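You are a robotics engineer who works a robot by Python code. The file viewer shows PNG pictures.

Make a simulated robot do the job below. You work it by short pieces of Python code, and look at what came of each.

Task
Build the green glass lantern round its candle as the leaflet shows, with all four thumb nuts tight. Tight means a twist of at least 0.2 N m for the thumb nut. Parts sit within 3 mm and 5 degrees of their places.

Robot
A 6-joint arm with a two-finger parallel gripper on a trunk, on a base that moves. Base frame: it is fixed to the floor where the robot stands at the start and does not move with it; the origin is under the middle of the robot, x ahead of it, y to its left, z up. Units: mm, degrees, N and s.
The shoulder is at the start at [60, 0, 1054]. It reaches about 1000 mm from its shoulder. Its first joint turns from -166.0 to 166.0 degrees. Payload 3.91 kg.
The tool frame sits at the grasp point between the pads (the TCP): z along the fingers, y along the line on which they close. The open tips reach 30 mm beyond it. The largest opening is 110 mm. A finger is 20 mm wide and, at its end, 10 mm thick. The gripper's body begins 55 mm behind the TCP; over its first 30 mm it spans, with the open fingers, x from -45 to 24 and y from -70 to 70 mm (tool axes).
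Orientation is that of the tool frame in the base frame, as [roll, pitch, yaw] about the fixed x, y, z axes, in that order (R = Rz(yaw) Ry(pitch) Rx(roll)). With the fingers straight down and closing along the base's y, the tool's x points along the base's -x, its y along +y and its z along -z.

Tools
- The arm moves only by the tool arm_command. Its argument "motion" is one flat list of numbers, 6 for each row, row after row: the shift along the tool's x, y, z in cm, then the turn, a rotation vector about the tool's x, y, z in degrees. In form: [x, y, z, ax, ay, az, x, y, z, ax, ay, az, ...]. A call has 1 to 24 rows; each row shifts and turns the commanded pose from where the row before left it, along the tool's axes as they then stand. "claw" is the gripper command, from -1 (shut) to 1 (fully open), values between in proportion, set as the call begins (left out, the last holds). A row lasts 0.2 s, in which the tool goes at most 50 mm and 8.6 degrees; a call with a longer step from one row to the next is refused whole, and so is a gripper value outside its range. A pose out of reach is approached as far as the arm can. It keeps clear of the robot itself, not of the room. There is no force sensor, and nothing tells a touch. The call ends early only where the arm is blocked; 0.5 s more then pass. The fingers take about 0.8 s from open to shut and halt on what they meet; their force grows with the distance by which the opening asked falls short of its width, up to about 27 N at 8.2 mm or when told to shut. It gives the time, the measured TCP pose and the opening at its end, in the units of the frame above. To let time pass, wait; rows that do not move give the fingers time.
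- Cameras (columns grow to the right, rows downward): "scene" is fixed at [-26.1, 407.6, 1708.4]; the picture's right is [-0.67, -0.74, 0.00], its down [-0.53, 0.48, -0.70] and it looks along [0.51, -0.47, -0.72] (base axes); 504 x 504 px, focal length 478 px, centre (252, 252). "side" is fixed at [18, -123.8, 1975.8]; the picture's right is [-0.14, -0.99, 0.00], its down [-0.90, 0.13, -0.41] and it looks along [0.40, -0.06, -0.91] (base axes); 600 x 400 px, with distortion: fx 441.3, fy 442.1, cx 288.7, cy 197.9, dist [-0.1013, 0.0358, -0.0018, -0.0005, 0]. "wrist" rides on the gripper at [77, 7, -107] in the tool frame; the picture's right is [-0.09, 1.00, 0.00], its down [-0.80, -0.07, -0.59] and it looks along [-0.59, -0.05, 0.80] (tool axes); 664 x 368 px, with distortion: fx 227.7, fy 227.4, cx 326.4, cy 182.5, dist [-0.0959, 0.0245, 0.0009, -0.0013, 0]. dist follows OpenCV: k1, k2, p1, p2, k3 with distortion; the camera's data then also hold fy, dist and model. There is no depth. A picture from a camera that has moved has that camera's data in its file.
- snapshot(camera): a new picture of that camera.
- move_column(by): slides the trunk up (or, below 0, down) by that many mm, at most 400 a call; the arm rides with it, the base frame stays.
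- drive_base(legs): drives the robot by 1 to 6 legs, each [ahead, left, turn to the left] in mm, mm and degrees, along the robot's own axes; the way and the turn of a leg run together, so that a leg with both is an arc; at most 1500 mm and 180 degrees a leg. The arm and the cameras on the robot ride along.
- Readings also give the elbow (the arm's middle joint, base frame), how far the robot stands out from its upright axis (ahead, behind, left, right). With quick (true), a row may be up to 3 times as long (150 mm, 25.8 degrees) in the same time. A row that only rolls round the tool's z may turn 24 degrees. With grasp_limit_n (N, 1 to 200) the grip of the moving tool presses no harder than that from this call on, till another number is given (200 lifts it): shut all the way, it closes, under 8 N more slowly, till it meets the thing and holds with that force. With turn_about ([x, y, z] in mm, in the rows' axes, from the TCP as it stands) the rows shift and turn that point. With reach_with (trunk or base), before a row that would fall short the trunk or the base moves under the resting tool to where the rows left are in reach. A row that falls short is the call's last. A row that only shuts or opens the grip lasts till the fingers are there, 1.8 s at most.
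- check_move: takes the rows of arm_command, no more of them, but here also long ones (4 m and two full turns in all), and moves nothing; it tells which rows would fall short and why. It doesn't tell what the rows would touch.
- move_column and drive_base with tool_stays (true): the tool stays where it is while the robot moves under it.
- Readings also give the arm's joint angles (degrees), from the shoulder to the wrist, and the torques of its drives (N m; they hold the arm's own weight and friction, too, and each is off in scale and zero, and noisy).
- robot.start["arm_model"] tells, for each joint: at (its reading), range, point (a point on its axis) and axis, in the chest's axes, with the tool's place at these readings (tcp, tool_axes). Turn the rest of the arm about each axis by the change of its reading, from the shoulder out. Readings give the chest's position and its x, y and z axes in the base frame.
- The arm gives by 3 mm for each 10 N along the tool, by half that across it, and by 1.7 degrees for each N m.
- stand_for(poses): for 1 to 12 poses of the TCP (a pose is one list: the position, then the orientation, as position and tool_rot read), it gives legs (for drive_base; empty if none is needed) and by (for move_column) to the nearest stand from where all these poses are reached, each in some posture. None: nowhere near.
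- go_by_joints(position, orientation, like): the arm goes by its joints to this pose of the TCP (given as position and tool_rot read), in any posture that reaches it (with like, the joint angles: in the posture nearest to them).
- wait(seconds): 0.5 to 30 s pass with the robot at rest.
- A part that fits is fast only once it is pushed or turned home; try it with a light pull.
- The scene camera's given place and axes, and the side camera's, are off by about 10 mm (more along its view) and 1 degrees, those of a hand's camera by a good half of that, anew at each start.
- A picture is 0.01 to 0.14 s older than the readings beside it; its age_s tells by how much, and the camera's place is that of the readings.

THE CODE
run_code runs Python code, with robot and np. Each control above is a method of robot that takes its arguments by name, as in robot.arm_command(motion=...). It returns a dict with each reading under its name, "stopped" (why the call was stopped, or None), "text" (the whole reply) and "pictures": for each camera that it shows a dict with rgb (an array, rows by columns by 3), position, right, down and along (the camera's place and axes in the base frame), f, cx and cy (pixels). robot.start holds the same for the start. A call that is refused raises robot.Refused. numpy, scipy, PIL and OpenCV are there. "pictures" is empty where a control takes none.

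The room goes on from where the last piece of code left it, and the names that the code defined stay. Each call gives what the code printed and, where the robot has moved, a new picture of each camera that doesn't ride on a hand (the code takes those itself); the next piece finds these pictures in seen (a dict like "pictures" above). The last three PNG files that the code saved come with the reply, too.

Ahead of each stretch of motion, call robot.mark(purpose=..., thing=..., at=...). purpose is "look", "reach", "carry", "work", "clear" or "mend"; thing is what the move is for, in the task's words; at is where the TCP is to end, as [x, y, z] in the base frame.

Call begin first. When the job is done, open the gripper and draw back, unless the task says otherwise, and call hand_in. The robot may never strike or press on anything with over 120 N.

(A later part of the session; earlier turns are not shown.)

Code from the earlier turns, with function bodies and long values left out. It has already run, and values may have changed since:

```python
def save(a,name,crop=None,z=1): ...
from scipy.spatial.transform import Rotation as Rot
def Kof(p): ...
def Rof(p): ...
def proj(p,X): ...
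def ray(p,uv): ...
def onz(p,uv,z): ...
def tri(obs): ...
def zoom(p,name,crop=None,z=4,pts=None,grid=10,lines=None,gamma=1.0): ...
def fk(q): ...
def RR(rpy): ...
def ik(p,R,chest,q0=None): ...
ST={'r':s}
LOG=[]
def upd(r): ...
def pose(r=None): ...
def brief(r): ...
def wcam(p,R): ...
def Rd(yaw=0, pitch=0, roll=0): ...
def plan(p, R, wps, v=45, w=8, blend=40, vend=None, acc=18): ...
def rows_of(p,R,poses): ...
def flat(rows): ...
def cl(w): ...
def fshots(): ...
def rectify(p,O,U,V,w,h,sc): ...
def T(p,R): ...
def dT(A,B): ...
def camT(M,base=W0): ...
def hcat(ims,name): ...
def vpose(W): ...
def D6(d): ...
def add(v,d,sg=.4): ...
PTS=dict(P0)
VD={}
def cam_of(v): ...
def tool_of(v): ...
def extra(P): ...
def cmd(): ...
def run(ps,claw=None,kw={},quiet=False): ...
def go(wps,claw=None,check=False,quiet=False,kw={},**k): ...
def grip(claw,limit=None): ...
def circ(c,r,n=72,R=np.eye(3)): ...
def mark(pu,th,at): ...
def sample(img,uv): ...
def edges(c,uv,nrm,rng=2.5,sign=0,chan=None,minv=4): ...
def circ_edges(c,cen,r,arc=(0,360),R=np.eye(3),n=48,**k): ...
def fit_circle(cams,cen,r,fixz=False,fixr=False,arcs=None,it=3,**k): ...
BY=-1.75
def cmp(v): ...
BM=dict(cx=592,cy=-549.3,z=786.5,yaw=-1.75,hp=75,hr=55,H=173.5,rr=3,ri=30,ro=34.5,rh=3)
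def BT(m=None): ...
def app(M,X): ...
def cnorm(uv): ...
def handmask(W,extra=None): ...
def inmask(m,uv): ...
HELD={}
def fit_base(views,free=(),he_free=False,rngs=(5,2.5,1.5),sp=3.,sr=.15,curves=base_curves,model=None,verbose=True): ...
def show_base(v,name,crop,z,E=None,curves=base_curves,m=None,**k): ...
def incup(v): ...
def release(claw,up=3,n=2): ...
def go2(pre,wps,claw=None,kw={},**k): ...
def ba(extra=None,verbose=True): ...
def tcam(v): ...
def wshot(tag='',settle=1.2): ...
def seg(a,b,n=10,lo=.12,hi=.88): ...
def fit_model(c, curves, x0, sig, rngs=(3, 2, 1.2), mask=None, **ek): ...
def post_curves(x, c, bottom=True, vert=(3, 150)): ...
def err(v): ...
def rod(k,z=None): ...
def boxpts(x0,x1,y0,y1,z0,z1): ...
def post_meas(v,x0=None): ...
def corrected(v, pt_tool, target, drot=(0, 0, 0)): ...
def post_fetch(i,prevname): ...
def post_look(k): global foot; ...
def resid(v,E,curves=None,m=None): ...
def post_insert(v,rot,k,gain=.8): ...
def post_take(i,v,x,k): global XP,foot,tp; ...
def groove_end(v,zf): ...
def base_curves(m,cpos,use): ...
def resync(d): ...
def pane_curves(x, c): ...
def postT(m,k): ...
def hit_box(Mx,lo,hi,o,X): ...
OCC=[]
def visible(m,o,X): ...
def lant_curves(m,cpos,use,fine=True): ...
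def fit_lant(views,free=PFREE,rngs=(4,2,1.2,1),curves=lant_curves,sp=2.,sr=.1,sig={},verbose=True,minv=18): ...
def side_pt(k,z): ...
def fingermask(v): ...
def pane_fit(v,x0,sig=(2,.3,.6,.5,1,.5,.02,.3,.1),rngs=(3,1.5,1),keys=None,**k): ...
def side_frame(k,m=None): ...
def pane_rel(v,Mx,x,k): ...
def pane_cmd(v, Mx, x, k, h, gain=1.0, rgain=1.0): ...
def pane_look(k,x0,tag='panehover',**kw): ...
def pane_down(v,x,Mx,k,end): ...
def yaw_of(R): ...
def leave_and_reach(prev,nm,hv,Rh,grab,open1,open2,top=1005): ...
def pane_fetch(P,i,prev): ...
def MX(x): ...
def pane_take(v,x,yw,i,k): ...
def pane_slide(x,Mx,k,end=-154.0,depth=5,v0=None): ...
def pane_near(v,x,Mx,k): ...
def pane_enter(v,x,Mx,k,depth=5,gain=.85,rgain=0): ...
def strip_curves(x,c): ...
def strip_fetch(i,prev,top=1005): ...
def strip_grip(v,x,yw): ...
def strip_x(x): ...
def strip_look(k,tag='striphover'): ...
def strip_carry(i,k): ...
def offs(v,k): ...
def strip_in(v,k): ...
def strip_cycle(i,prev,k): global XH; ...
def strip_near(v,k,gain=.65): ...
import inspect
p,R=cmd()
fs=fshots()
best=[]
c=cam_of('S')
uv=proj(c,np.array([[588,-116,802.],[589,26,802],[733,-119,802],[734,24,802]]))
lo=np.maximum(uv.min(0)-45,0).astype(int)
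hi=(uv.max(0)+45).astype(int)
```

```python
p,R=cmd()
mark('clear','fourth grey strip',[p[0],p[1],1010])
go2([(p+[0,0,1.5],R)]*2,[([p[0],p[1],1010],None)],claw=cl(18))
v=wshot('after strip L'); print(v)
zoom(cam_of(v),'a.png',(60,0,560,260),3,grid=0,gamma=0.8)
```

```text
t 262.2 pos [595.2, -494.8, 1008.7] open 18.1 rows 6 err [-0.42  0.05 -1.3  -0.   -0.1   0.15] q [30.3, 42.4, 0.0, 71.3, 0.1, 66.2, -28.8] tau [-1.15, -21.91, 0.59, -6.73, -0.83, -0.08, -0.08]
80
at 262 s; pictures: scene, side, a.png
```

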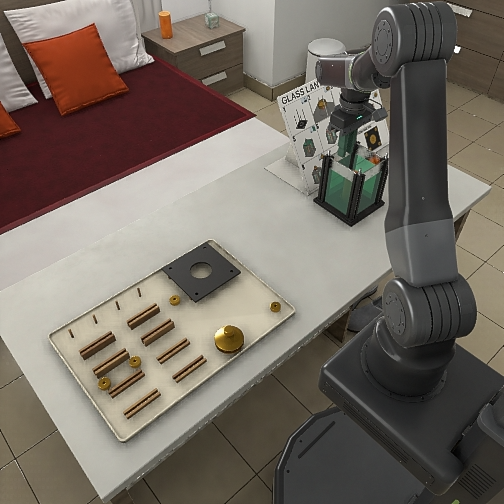

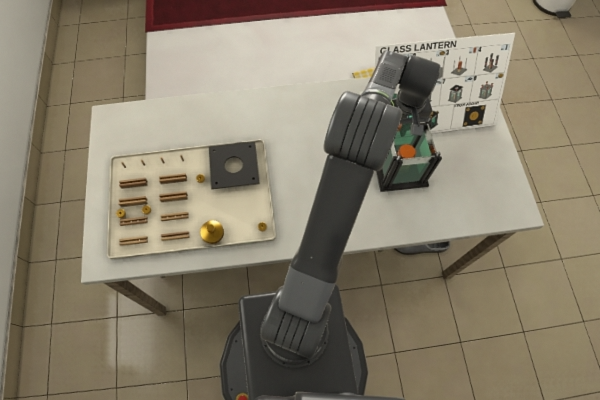

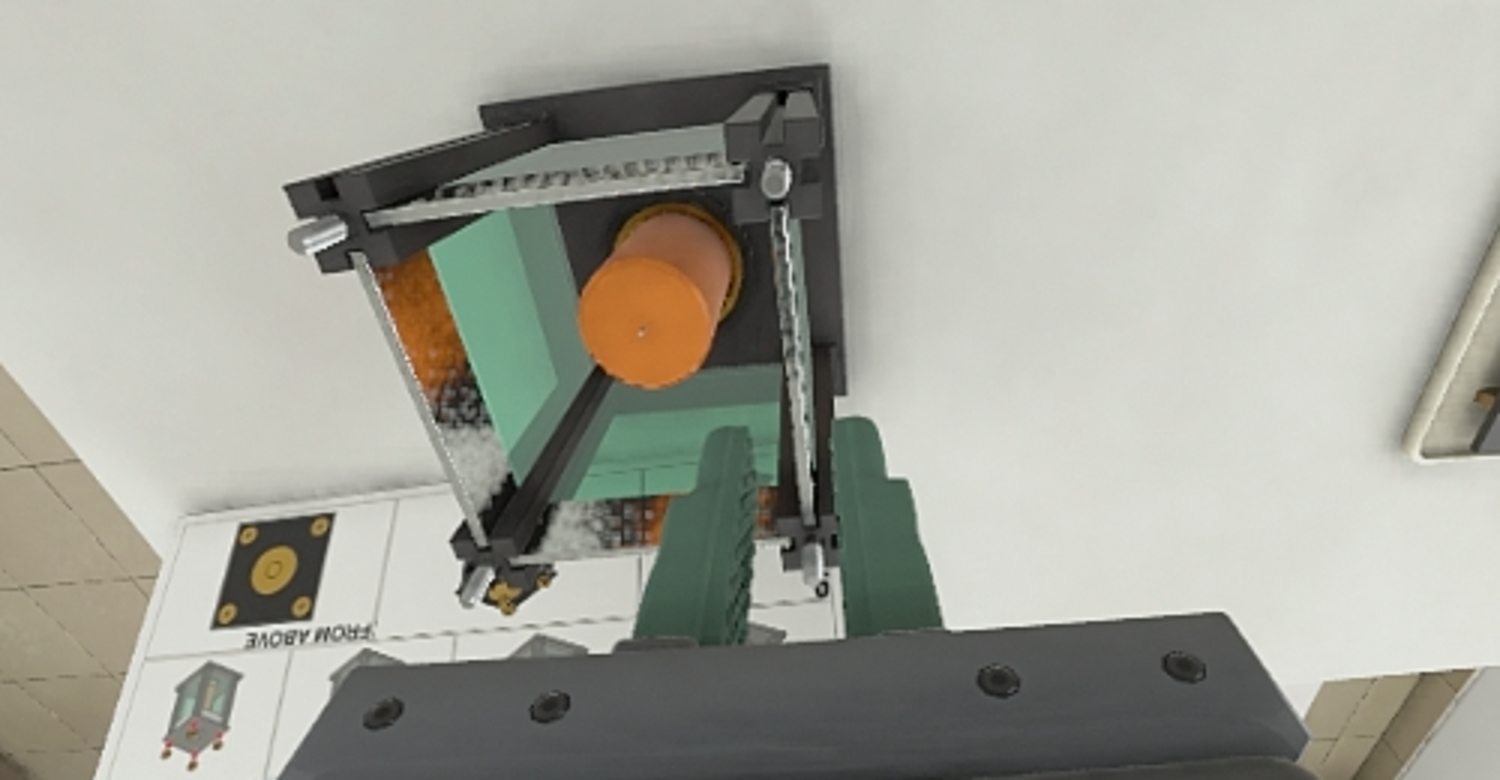

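```python
OCC_save=list(OCC) if 'OCC' in globals() else None
print(OCC_save)
r=fit_lant([80])
print(BM, VD[80])
c=cam_of(80)
def Bw(pl):
    pl=np.atleast_2d(np.array(pl,float)); Tm=BT(); return pl@Tm[:3,:3].T+Tm[:3,3]
print(Bw([0,0,0]),Bw([55,55,154]))
L=[]
for sx,sy,ex,ey in [(-55,-46,-55,46),(55,-46,55,46),(-46,-55,46,-55),(-46,55,46,55)]:
    L.append(Bw(np.linspace([sx,sy,152.3],[ex,ey,152.3],8)))
zoom(c,'a.png',(140,20,360,215),6,grid=0,gamma=0.8,pts=np.vstack(L))
```

```text
[]
{'NLx': -0.22, 'NLy': -0.28, 'NLa': -0.85, 'NRx': -0.14, 'NRy': 0.04, 'NRa': 0.38, 'FLx': -0.24, 'FLy': 0.4, 'FLa': 0.08, 'FRx': -0.13, 'FRy': 0.58, 'FRa': -0.26} n 285 med 0.111
80 VD [-0.06 -0.66  0.   -0.05 -0.    0.  ] true-cmd [-0.39 -0.48 -0.85  0.01 -0.12  0.14]
{'cx': 592, 'cy': -549.3, 'z': np.float64(787.6840831574132), 'yaw': -1.75, 'hp': np.float64(74.99837592419468), 'hr': 55, 'H': np.float64(172.72176768267855), 'rr': np.float64(2.942756123895686), 'ri': np.float64(29.52210262897624), 'ro': 34.5, 'rh': np.float64(6.618727054575473), 'th': np.float64(7.2462647915659675), 'NLx': np.float64(-0.21255154772574797), 'NLy': np.float64(-0.19806044241284124), 'NLa': np.float64(0.0048605033726981765), 'NRx': np.float64(0.09308345077258612), 'NRy': np.float64(0.1749054976183918), 'NRa': np.float64(0.5193763006548952), 'FLx': np.float64(-9.565621409845278e-21), 'FLy': np.float64(-1.0468240858877872e-23), 'FLa': np.float64(3.459003696977355e-20), 'FRx': np.float64(0.22007287729767905), 'FRy': np.float64(0.27462330141252034), 'FRa': np.float64(0.025620415167997276)} [-0.06 -0.66  0.   -0.05 -0.    0.  ]
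[[ 592.   -549.3   787.68]] [[ 648.65 -496.01  941.68]]
Traceback (most recent call last):
  File "code86", line 12, in <module>
    zoom(c,'a.png',(140,20,360,215),6,grid=0,gamma=0.8,pts=np.vstack(L))
    ~~~~^^^^^^^^^^^^^^^^^^^^^^^^^^^^^^^^^^^^^^^^^^^^^^^^^^^^^^^^^^^^^^^^
  File "code2", line 48, in zoom
    for u,v in np.atleast_2d(pts):
        ^^^
ValueError: too many values to unpack (expected 2)
at 262 s; pictures: none, as the robot has not moved
```

```python
zoom(c,'a.png',(140,20,360,215),6,grid=0,gamma=0.8,pts=proj(c,np.vstack(L)))
```

```text
at 262 s; pictures: a.png
```

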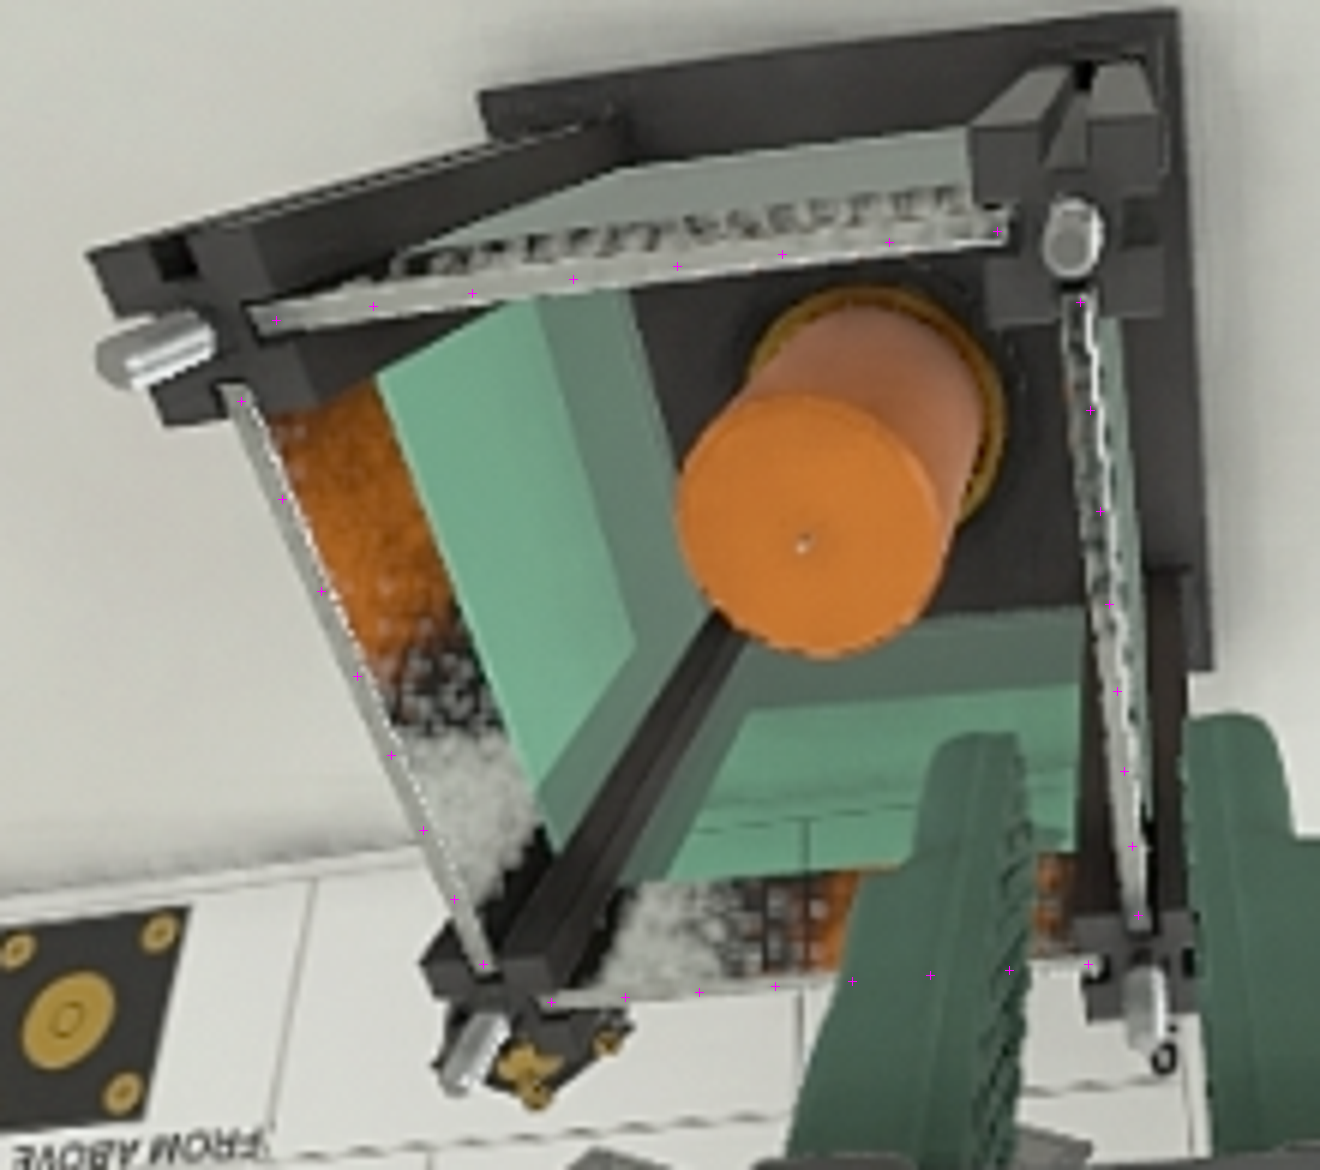

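```python
p,R=cmd()
tgt=np.array([659.5,3.,868.])
mark('reach','roof',[659.5,3,816])
robot.arm_command  # noqa
go([([p[0]+20,-330,1012],None,80),([tgt[0],tgt[1]-10,960],Rd(-1.2),70),(tgt,Rd(-1.2))],claw=cl(64))
v=wshot('roof pre'); print(v)
zoom(cam_of(v),'a.png',(60,0,560,260),3,grid=0,gamma=0.8)
```

```text
t 266.6 pos [660.0, 2.3, 868.1] open 63.8 rows 16 err [ 0.5  -0.7   0.1  -0.11 -0.3  -0.  ] q [-23.7, 52.1, 0.0, 81.5, -0.3, 46.2, 25.0] tau [-0.54, -23.44, 0.42, -4.32, -0.58, -0.17, -0.1]
81
at 267 s; pictures: scene, side, a.png
```

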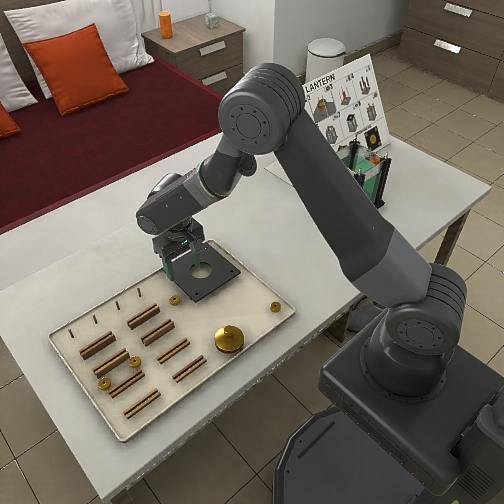

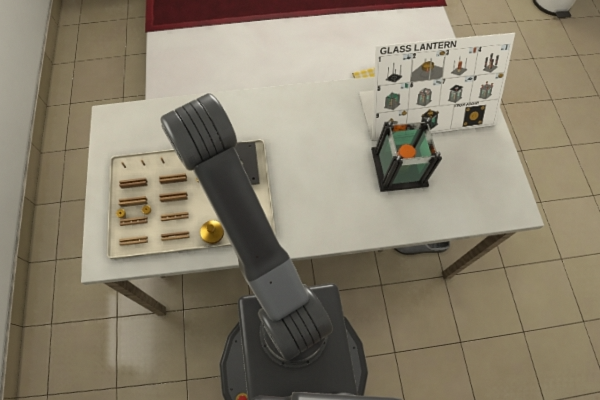

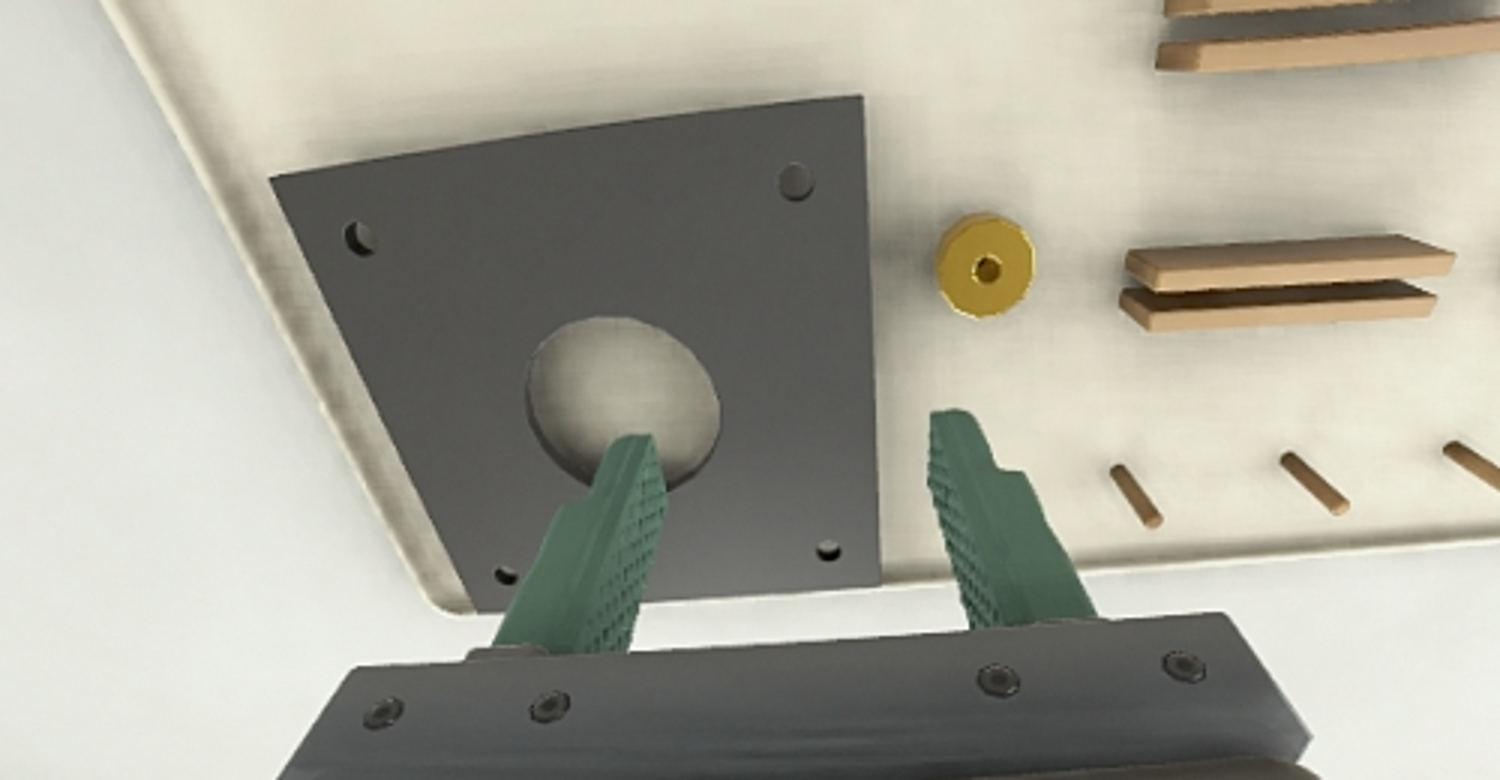

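```python
RM=dict(hp=71.5,rh=4.0,rc=28.,th=6.)
def roofT(x): return T(np.array(x[:3]),Rot.from_euler('xyz',x[3:6],degrees=True).as_matrix())
def roof_curves(x,c,M0=None):
    hp,rh,rc=(x[6:9] if len(x)>6 else (RM['hp'],RM['rh'],RM['rc']))
    th=x[9] if len(x)>9 else RM['th']
    M=roofT(x) if M0 is None else M0@roofT(x)
    cl_=app(np.linalg.inv(M),c['position'])[0];o={}
    for q in range(4):
        Rq=D6([0,0,0,0,0,90*q]);cq=app(Rq.T,cl_)[0]
        z=0 if cq[0]<hp+3 else -th
        o[f'e{q}']=app(M@Rq,seg([hp,-hp,z],[hp,hp,z],30,.03,.97))
        o[f'h{q}']=app(M@Rq,circ(np.array([55,55,0.]),rh,20))
    o['c']=app(M,circ(np.zeros(3),rc,60))
    return o
c=cam_of(81);mk=handmask(LOG[81])
x0=[659,-46.5,802,0,0,-1.2,71.5,4,28]
x,med,pts=fit_model(c,roof_curves,x0,[5,5,3,.5,.5,2,3,1,3],rngs=(6,3,2,1.2),mask=mk)
print(x,med)
XR=x.copy()
allp=np.vstack([proj(c,X) for X in roof_curves(x,c).values()])
zoom(c,'a.png',(140,20,420,215),5,grid=0,gamma=0.6,pts=allp)
xb,mb,Eb=fit_circle([c],np.array([631,56.5,797.4]),13,fixz=True);print('nutB',xb,mb)
zoom(c,'b.png',(362,60,416,114),16,grid=0,gamma=0.9,pts=Eb[0])
```

```text
[660.49 -46.83 801.84  -0.06  -0.1   -0.82  72.01   4.1   27.98] 0.10649741513040732
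nutB [632.45  56.09 797.4   12.02] 0.2243075095611255
at 267 s; pictures: a.png, b.png
```

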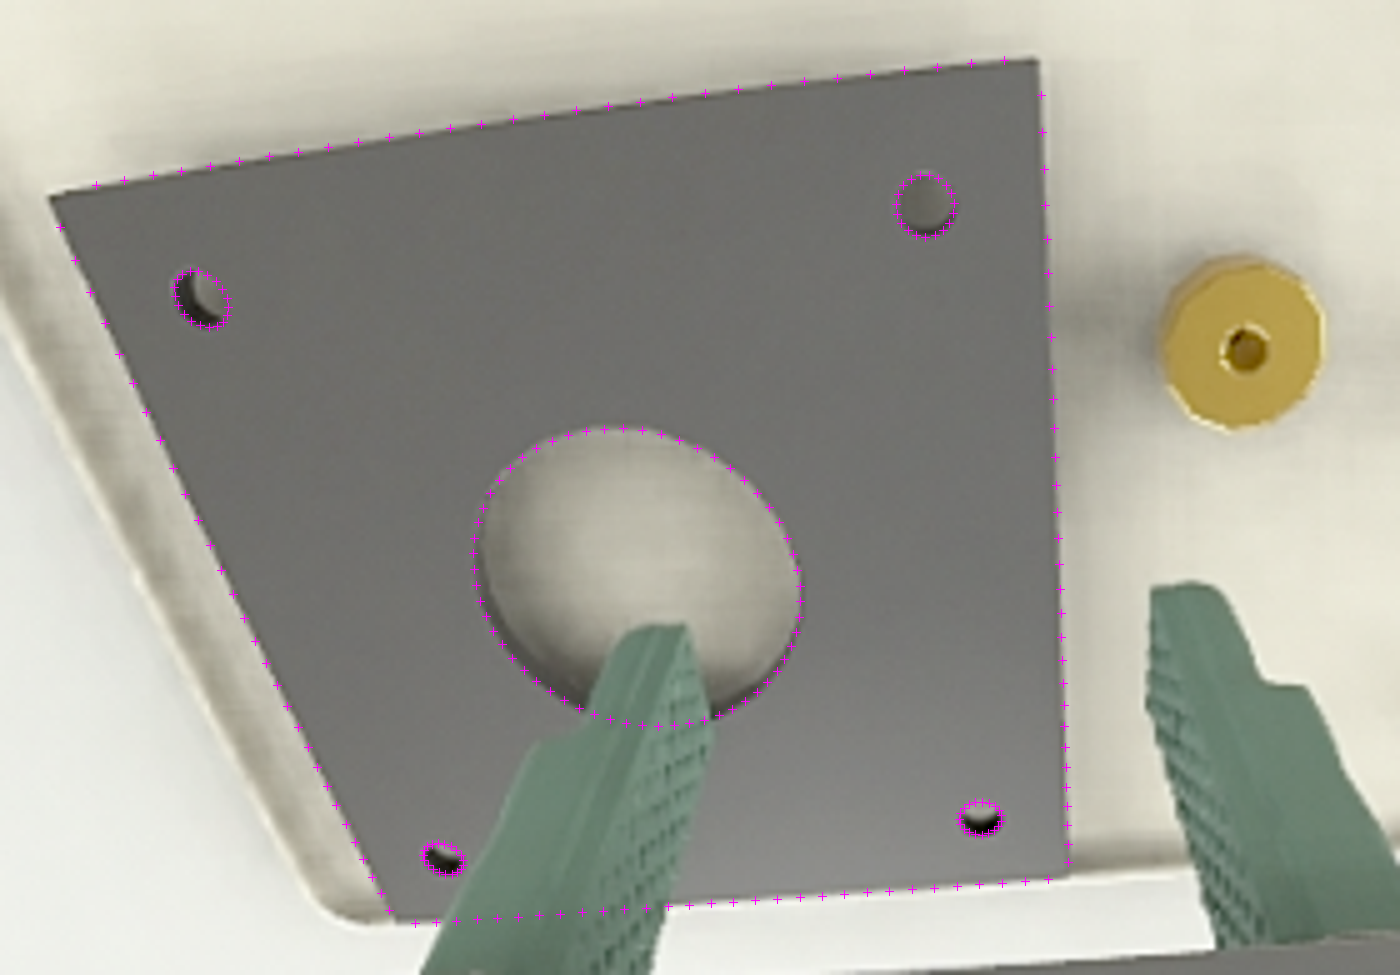

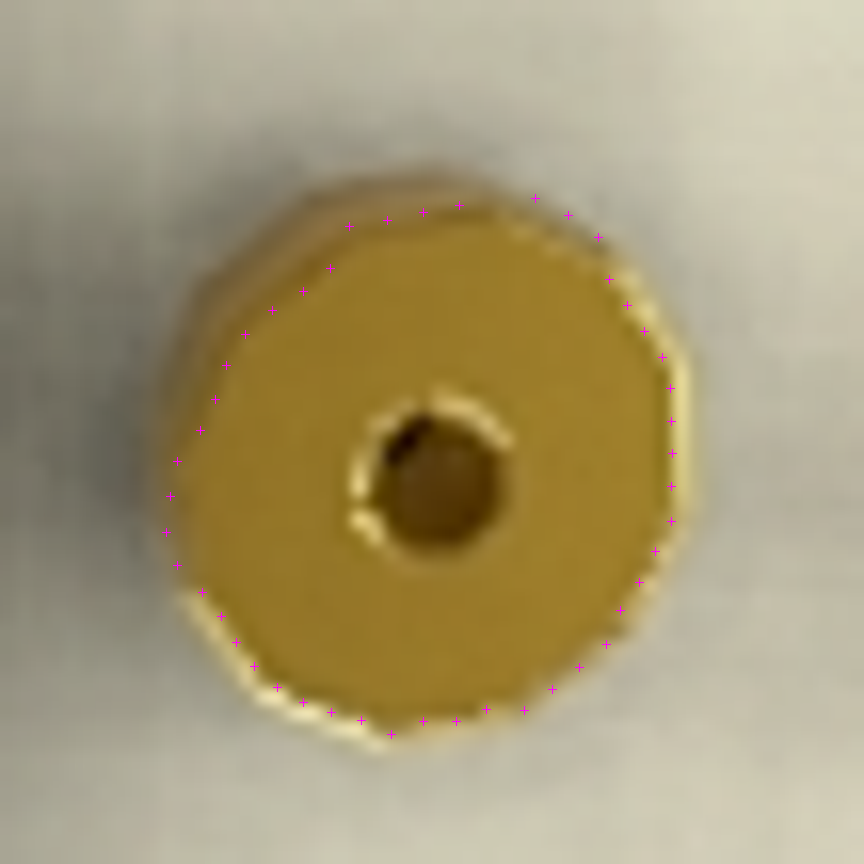

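```python
RM.update(hp=72.,rh=4.1,rc=28.)
M=roofT(XR); g=app(M,[0,49.1,0])[0]; g[2]=816.5
Tt=tool_of(81); print('true-cmd',err(81))
yaw_t=np.degrees(np.arctan2(-Tt[1,0],-Tt[0,0])); print(yaw_t,g)
p1,R1=corrected(81,[0,0,0],g,(0,0,XR[5]-yaw_t)); print(p1)
mark('reach','roof',g.round(1).tolist())
go([([p1[0],p1[1],845],R1,10),(p1,R1)],v=25)
v=wshot('roof at grasp',0.5)
c=cam_of(v);x,med,pts=fit_model(c,roof_curves,XR[:6],[3,3,3,.5,.5,1],rngs=(4,2,1.2),mask=handmask(LOG[v]));print(v,x,med)
print('roof in tool',app(np.linalg.inv(tool_of(v)),x[:3]))
zoom(c,'a.png',(60,0,560,260),3,grid=0,gamma=0.7)
```

```text
true-cmd [ 0.48 -0.39 -0.3  -0.17 -0.3   0.02]
-1.1843390603206565 [661.19   2.27 816.5 ]
[660.71   2.66 816.8 ]
t 267.5 pos [662.6, 1.4, 816.0] open 63.8 rows 3 err [ 1.89 -1.26 -0.8  -0.2  -0.2   0.23] q [-23.6, 57.8, 0.0, 81.0, -0.4, 41.0, 24.5] tau [-0.5, -24.28, 0.44, -3.72, -0.57, -0.15, -0.1]
82 [660.25 -46.41 801.77  -0.09  -0.08  -0.8 ] 0.10238821985929901
roof in tool [[  0.77 -48.45  14.49]]
at 268 s; pictures: scene, side, a.png
```

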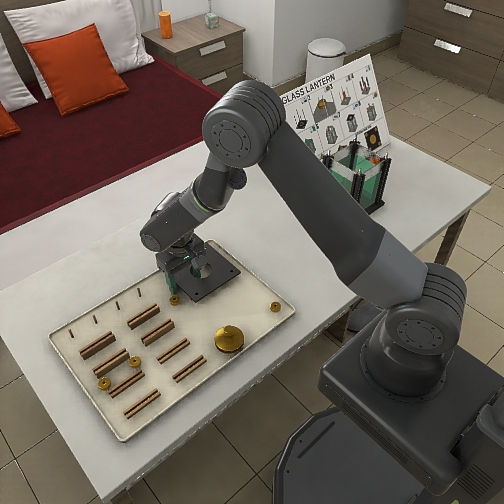

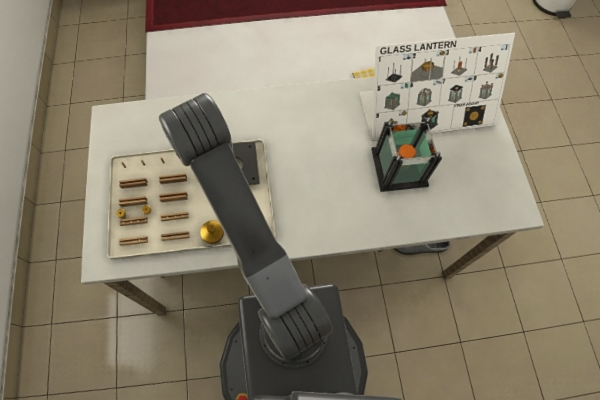

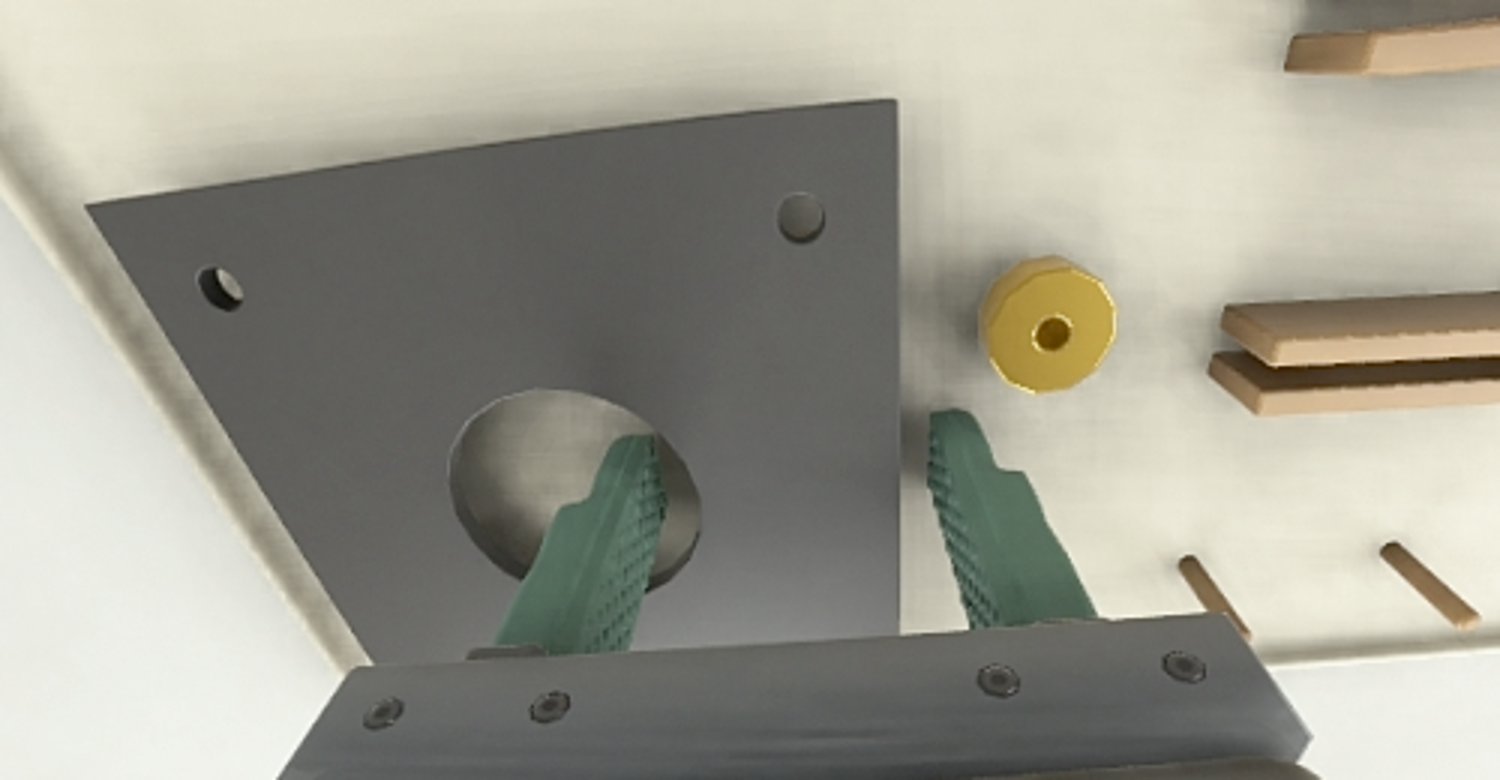

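```python
mark('reach','roof',cmd()[0].round(1).tolist())
grip(-1,30)
p,R=cmd()
mark('carry','roof',[593.5,-500.2,956])
go([(p+[0,0,45],None)],v=25)
v=wshot('roof lifted',0.8)
def roof_in_hand(v,x0=None,rngs=(4,2,1.2,1),verbose=True):
    tc=tcam(v)
    F=D6([0,0,0,0,180,0])   # tool frame seen as world-like frame (x flipped, z up)
    if x0 is None: x0=[0,-49,-14.5,0,0,0]
    cf=lambda x,c: roof_curves(x,c,F)
    x,med,pts=fit_model(tc,cf,x0,[2,2,2,2,2,2],rngs=rngs,mask=handmask(LOG[v]))
    if verbose: print(v,'roof in hand',x,med)
    return x,F@roofT(x),cf
xh,MH,cf=roof_in_hand(v)
tc=tcam(v)
zoom(tc,'a.png',(60,0,460,230),3.5,grid=0,gamma=0.7,pts=np.vstack([proj(tc,X) for X in cf(xh,tc).values()]))
```

```text
t 268.8 pos [662.7, 1.2, 816.5] open 43.8 rows 1 err [ 1.99 -1.46 -0.3  -0.2  -0.1   0.03] q [-23.6, 57.8, 0.0, 80.9, -0.3, 41.3, 24.5] tau [-1.11, -22.19, 0.48, -3.61, -0.83, -0.24, -0.13]
t 269.8 pos [658.8, 3.5, 860.6] open 43.4 rows 3 err [-1.91  0.84 -1.2  -0.   -0.2   0.13] q [-23.7, 52.9, 0.0, 81.3, -0.1, 45.7, 24.3] tau [-1.02, -24.21, 0.56, -5.09, -0.74, 0.01, -0.12]
83 roof in hand [ -0.39 -49.98 -14.87   0.1   -0.07  -0.05] 0.0984737427156484
at 270 s; pictures: scene, side, a.png
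```

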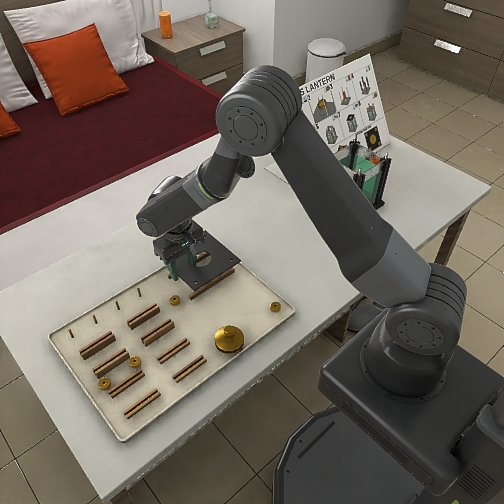

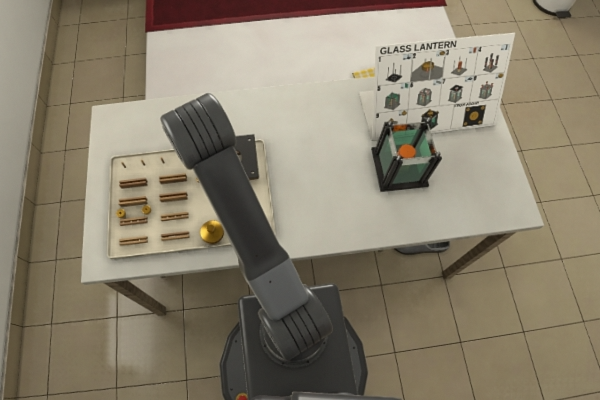

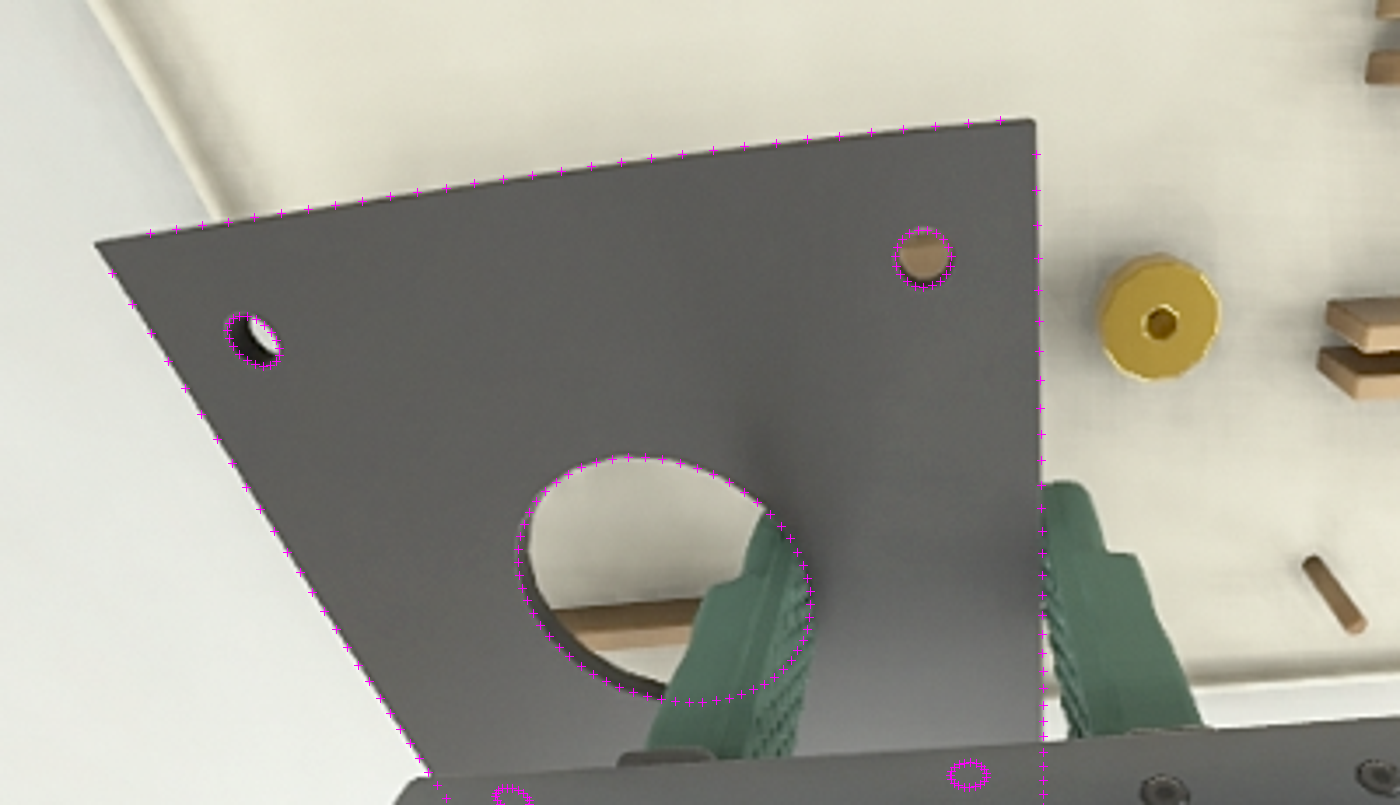

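```python
xt,medt,_=fit_model(tc,lambda x,c:{'b':app(D6([0,0,0,0,180,0])@roofT(xh),circ(np.array([0,0,-x[0]]),28,72)[33:54])},[5.],[3],rngs=(3,2,1.2),mask=handmask(LOG[83]))
print('thickness',xt,medt)
Rt=Rd(BY-xh[5]); C=np.array([BM['cx'],BM['cy'],960.4+4+5])
pt=C-Rt@MH[:3,3]; print(pt)
p,R=cmd()
pc=pt+np.array([.3,.4,.8])
wps=[([p[0]-10,-80,990],Rt,90),([pc[0]+2,pc[1]+60,1018],Rt,60),([pc[0],pc[1],1012],Rt,15),(pc,Rt)]
go(wps,v=40,vend=(8,12))
v=wshot('roof hover');print(v)
xh2,MH2,cf=roof_in_hand(v,xh)
zoom(cam_of(v),'a.png',(60,0,460,230),3.5,grid=0,gamma=0.7)
```

```text
thickness [5.19] 0.2158992287409574
[ 593.87 -499.35  984.27]
t 274.4 pos [592.7, -500.1, 985.9] open 43.4 rows 18 err [-1.47 -1.15  0.83 -0.1  -0.1   0.1 ] q [30.8, 44.2, 0.0, 72.4, -0.1, 63.2, -29.3] tau [-0.75, -23.89, 0.45, -7.37, -1.07, -0.14, -0.06]
84
84 roof in hand [ -0.39 -49.97 -14.8    0.16   0.    -0.12] 0.10927894997683921
at 274 s; pictures: scene, side, a.png
```

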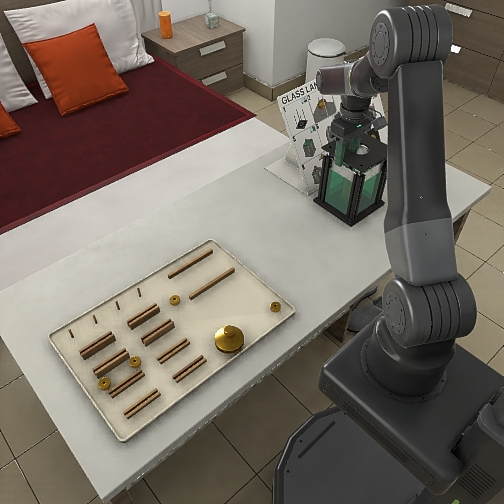

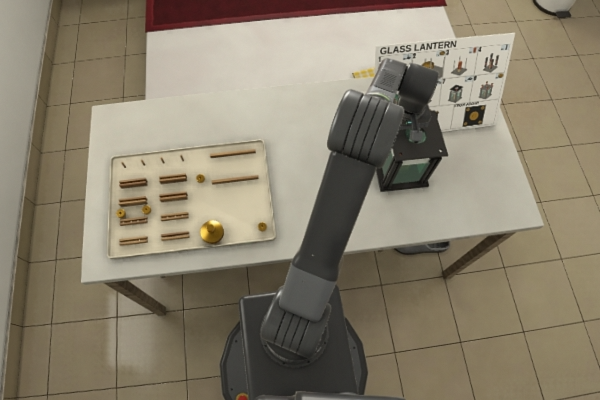

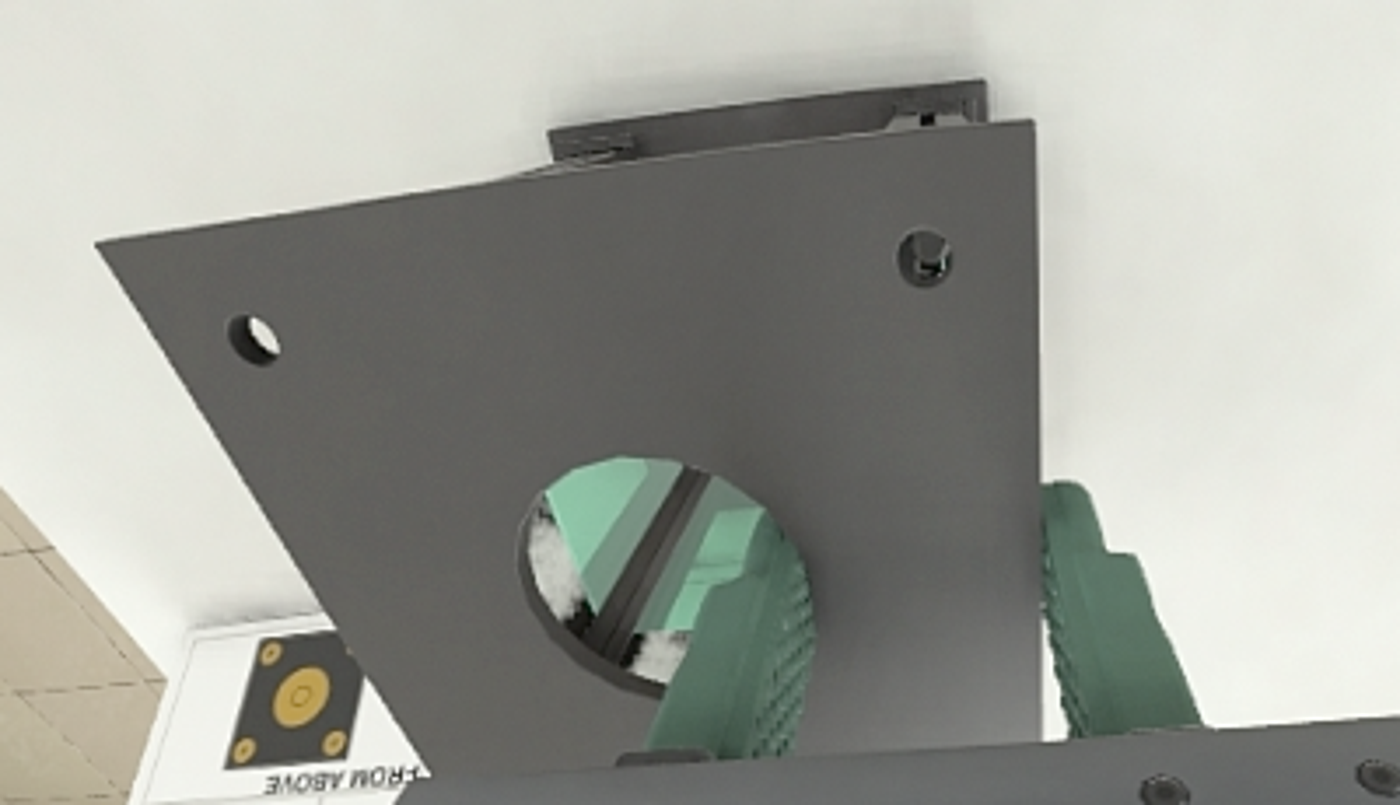

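```python
def roof_hull(MH): return app(MH,np.array([[a*72.5,b*72.5,z] for a in(1,-1) for b in (1,-1) for z in (0,-5)]))
def near_curves(m,cpos,use,fine=True):
    out=base_curves(m,cpos,['eN','eL','eR'])
    Tm=BT(m);h=m['hp']
    out['eL2']=app(Tm,seg([-h,h,0],[-h+16,h,0],10,.1,1));out['eR2']=app(Tm,seg([-h,-h,0],[-h+16,-h,0],10,.1,1))
    return {k:x for k,x in out.items() if use is None or k in use}
def roof_check(v,MH,fit=True):
    HELD[v]=[roof_hull(MH)]
    if fit: m,E=fit_lant([v],free=[],curves=near_curves)
    Tw=tool_of(v)@MH
    for k,(a,b) in dict(NL=(-1,1),NR=(-1,-1),FL=(1,1),FR=(1,-1)).items():
        print(k,'hole bottom - rod tip',app(Tw,[a*55,b*55,-5])[0]-rod(k))
    return Tw
Tw=roof_check(84,MH2)
c=cam_of(84)
pp=np.vstack([circ(rod('NL'),2.3,16),circ(rod('NL')-[0,0,.7],3,16)])
zoom(c,'a.png',(308,58,342,92),26,grid=0,gamma=0.6,pts=proj(c,pp))
cu=near_curves(BM,c['position'],None)
zoom(c,'b.png',(190,10,370,70),8,grid=0,gamma=0.7,pts=proj(c,np.vstack(list(cu.values()))))
```

```text
{} n 49 med 0.099
84 VD [-0.53 -0.44  0.08  0.   -0.01 -0.02] true-cmd [-0.53 -1.06  0.04 -0.1  -0.07  0.14]
NL hole bottom - rod tip [-0.16 -0.74  4.98]
NR hole bottom - rod tip [-0.01 -0.75  4.87]
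FL hole bottom - rod tip [-0.16 -0.59  5.11]
FR hole bottom - rod tip [-0.01 -0.6   5.  ]
at 274 s; pictures: a.png, b.png
```

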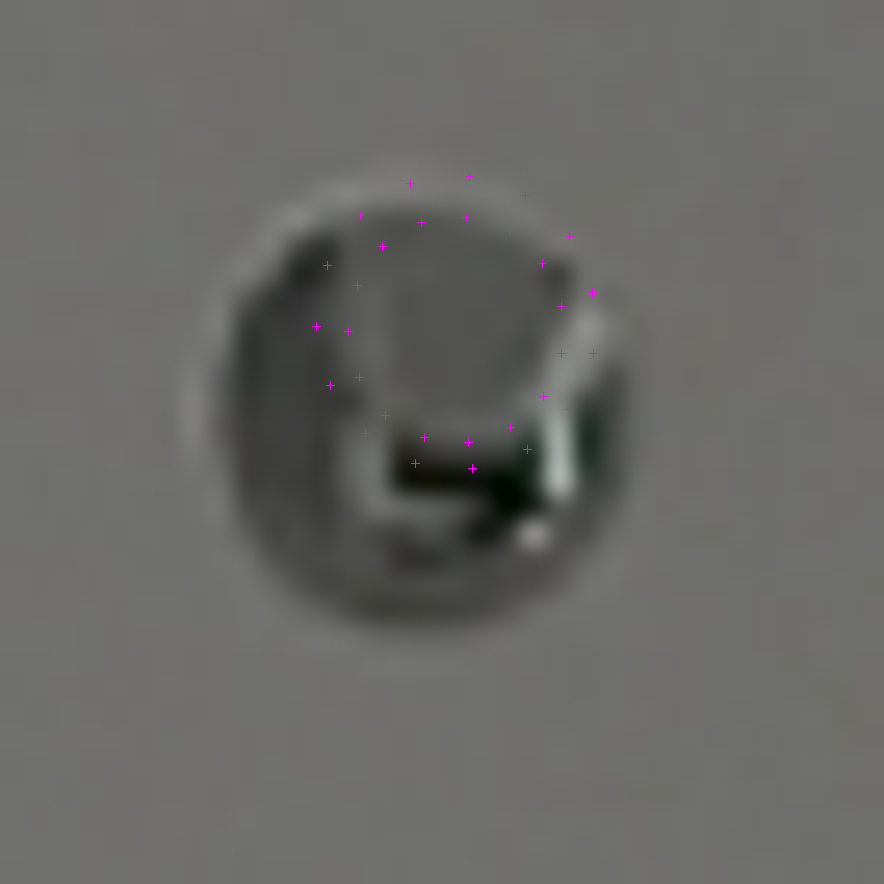

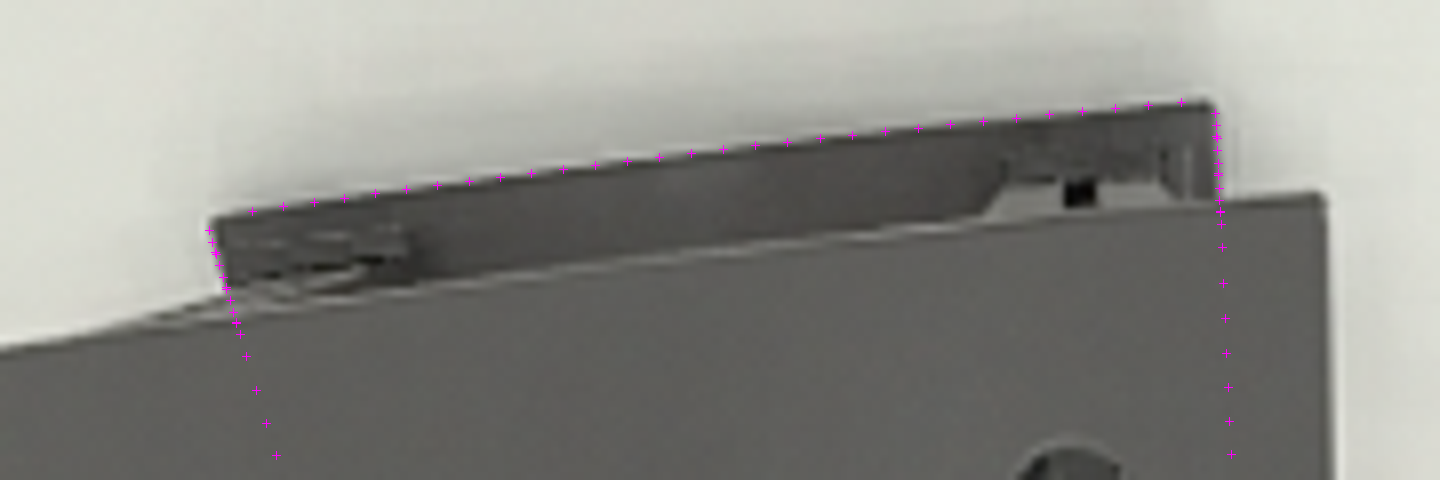

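```python
p,R=cmd()
run([(p+[0.05,0.5,-2.5],R),(p+[0.1,0.55,-5],R),(p+[0.1,0.55,-7.5],R),(p+[0.1,0.55,-10],R)])
v=wshot('roof entering',0.6);print(v)
xh2,MH2,cf=roof_in_hand(v,xh)
Tw=roof_check(v,MH2)
zoom(cam_of(v),'a.png',(60,0,460,230),3.5,grid=0,gamma=0.7)
```

```text
t 275.5 pos [593.1, -498.5, 974.7] open 43.4 rows 4 err [-1.17 -0.1  -0.37  0.   -0.    0.1 ] q [30.7, 45.0, 0.0, 72.9, 0.0, 62.0, -29.2] tau [-0.77, -24.35, 0.37, -7.09, -1.09, -0.16, -0.08]
85
85 roof in hand [ -0.39 -49.94 -14.84   0.11   0.02  -0.13] 0.10371726349036299
{} n 49 med 0.098
85 VD [-0.45 -0.97 -0.44  0.02  0.01 -0.03] true-cmd [-0.31 -0.54  0.27 -0.01  0.05  0.13]
NL hole bottom - rod tip [ 0.14  0.4  -4.74]
NR hole bottom - rod tip [ 0.23  0.4  -4.92]
FL hole bottom - rod tip [ 0.14  0.5  -4.87]
FR hole bottom - rod tip [ 0.24  0.5  -5.05]
at 276 s; pictures: scene, side, a.png
```

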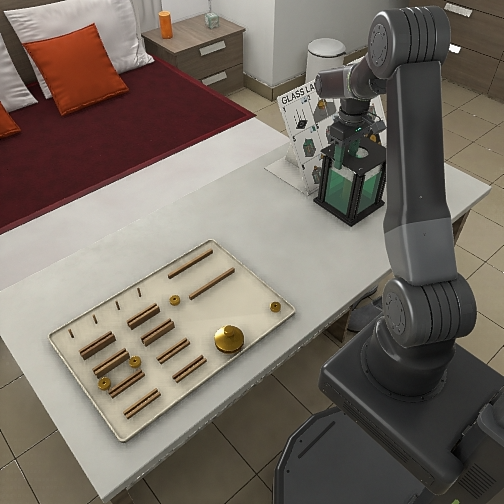

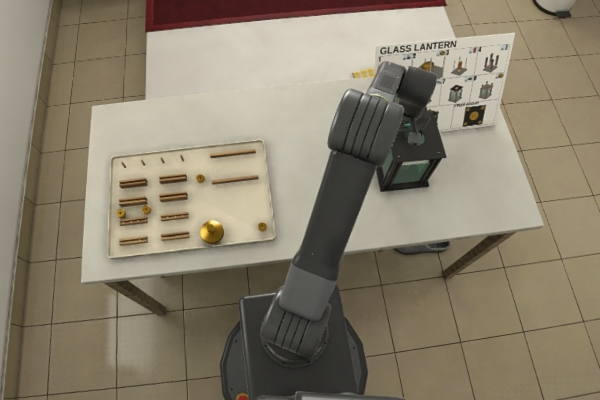

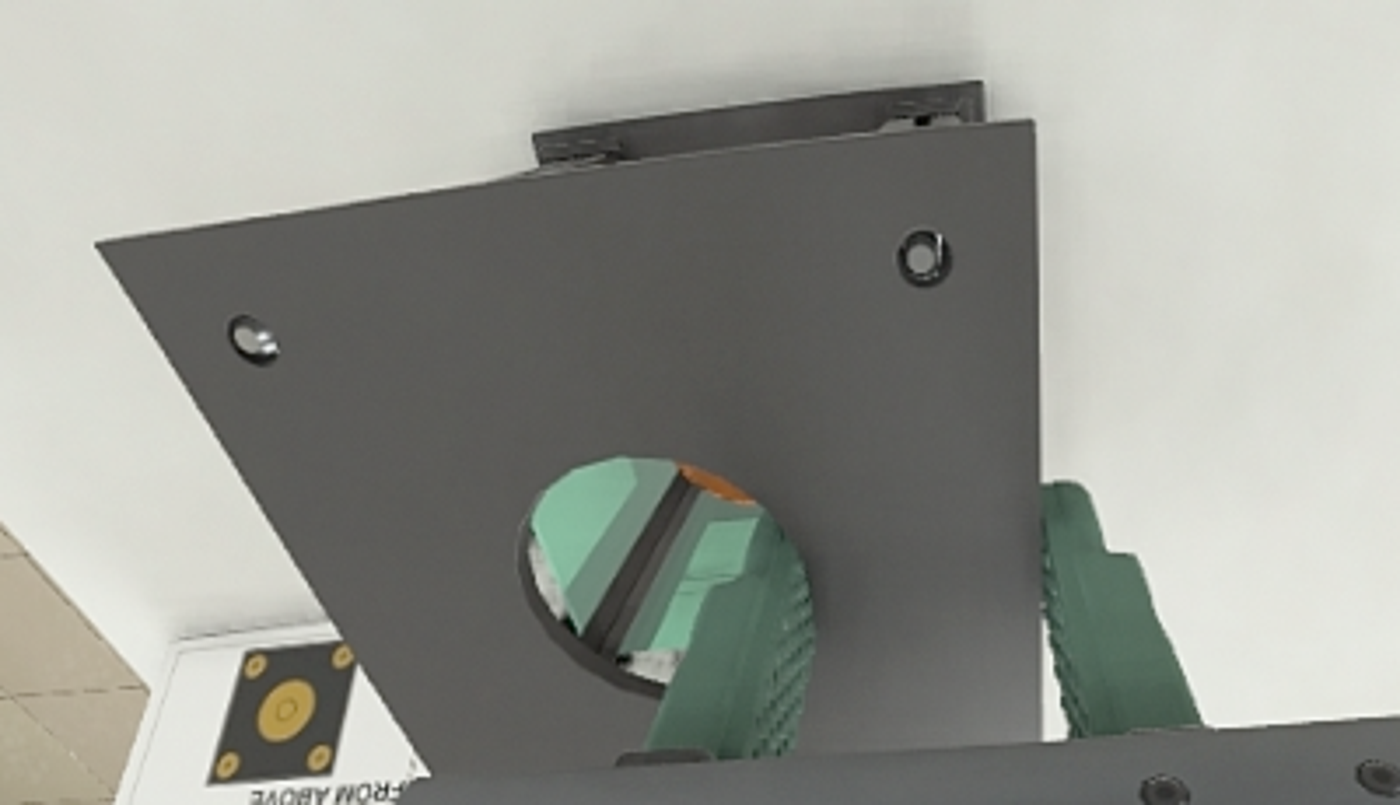

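```python
p,R=cmd()
run([(p+[-.05,-.15,-4],R),(p+[-.1,-.25,-8],R),(p+[-.1,-.25,-11.5],R),(p+[-.1,-.25,-13.5],R),(p+[-.1,-.25,-14.8],R)])
v=wshot('roof seated',0.6);print(v)
xh2,MH2,cf=roof_in_hand(v,xh)
Tw=roof_check(v,MH2)
zoom(cam_of(v),'a.png',(60,0,460,230),3.5,grid=0,gamma=0.7)
```

```text
t 276.8 pos [594.8, -498.8, 962.5] open 43.4 rows 5 err [ 0.63 -0.15  2.23 -0.2   0.01  0.1 ] q [30.6, 46.0, 0.0, 73.5, -0.2, 60.3, -29.0] tau [-0.95, -21.84, 0.39, -6.13, -0.9, 0.01, 0.0]
86
86 roof in hand [ -0.42 -50.01 -14.79   0.24   0.05  -0.06] 0.11739427110752253
{} n 49 med 0.112
86 VD [-0.31  0.03 -0.16  0.    0.   -0.04] true-cmd [ 0.1   0.06  1.46 -0.22  0.01  0.11]
NL hole bottom - rod tip [  0.35   0.56 -18.19]
NR hole bottom - rod tip [  0.56   0.56 -18.23]
FL hole bottom - rod tip [  0.35   0.78 -18.3 ]
FR hole bottom - rod tip [  0.57   0.77 -18.34]
at 277 s; pictures: scene, side, a.png
```

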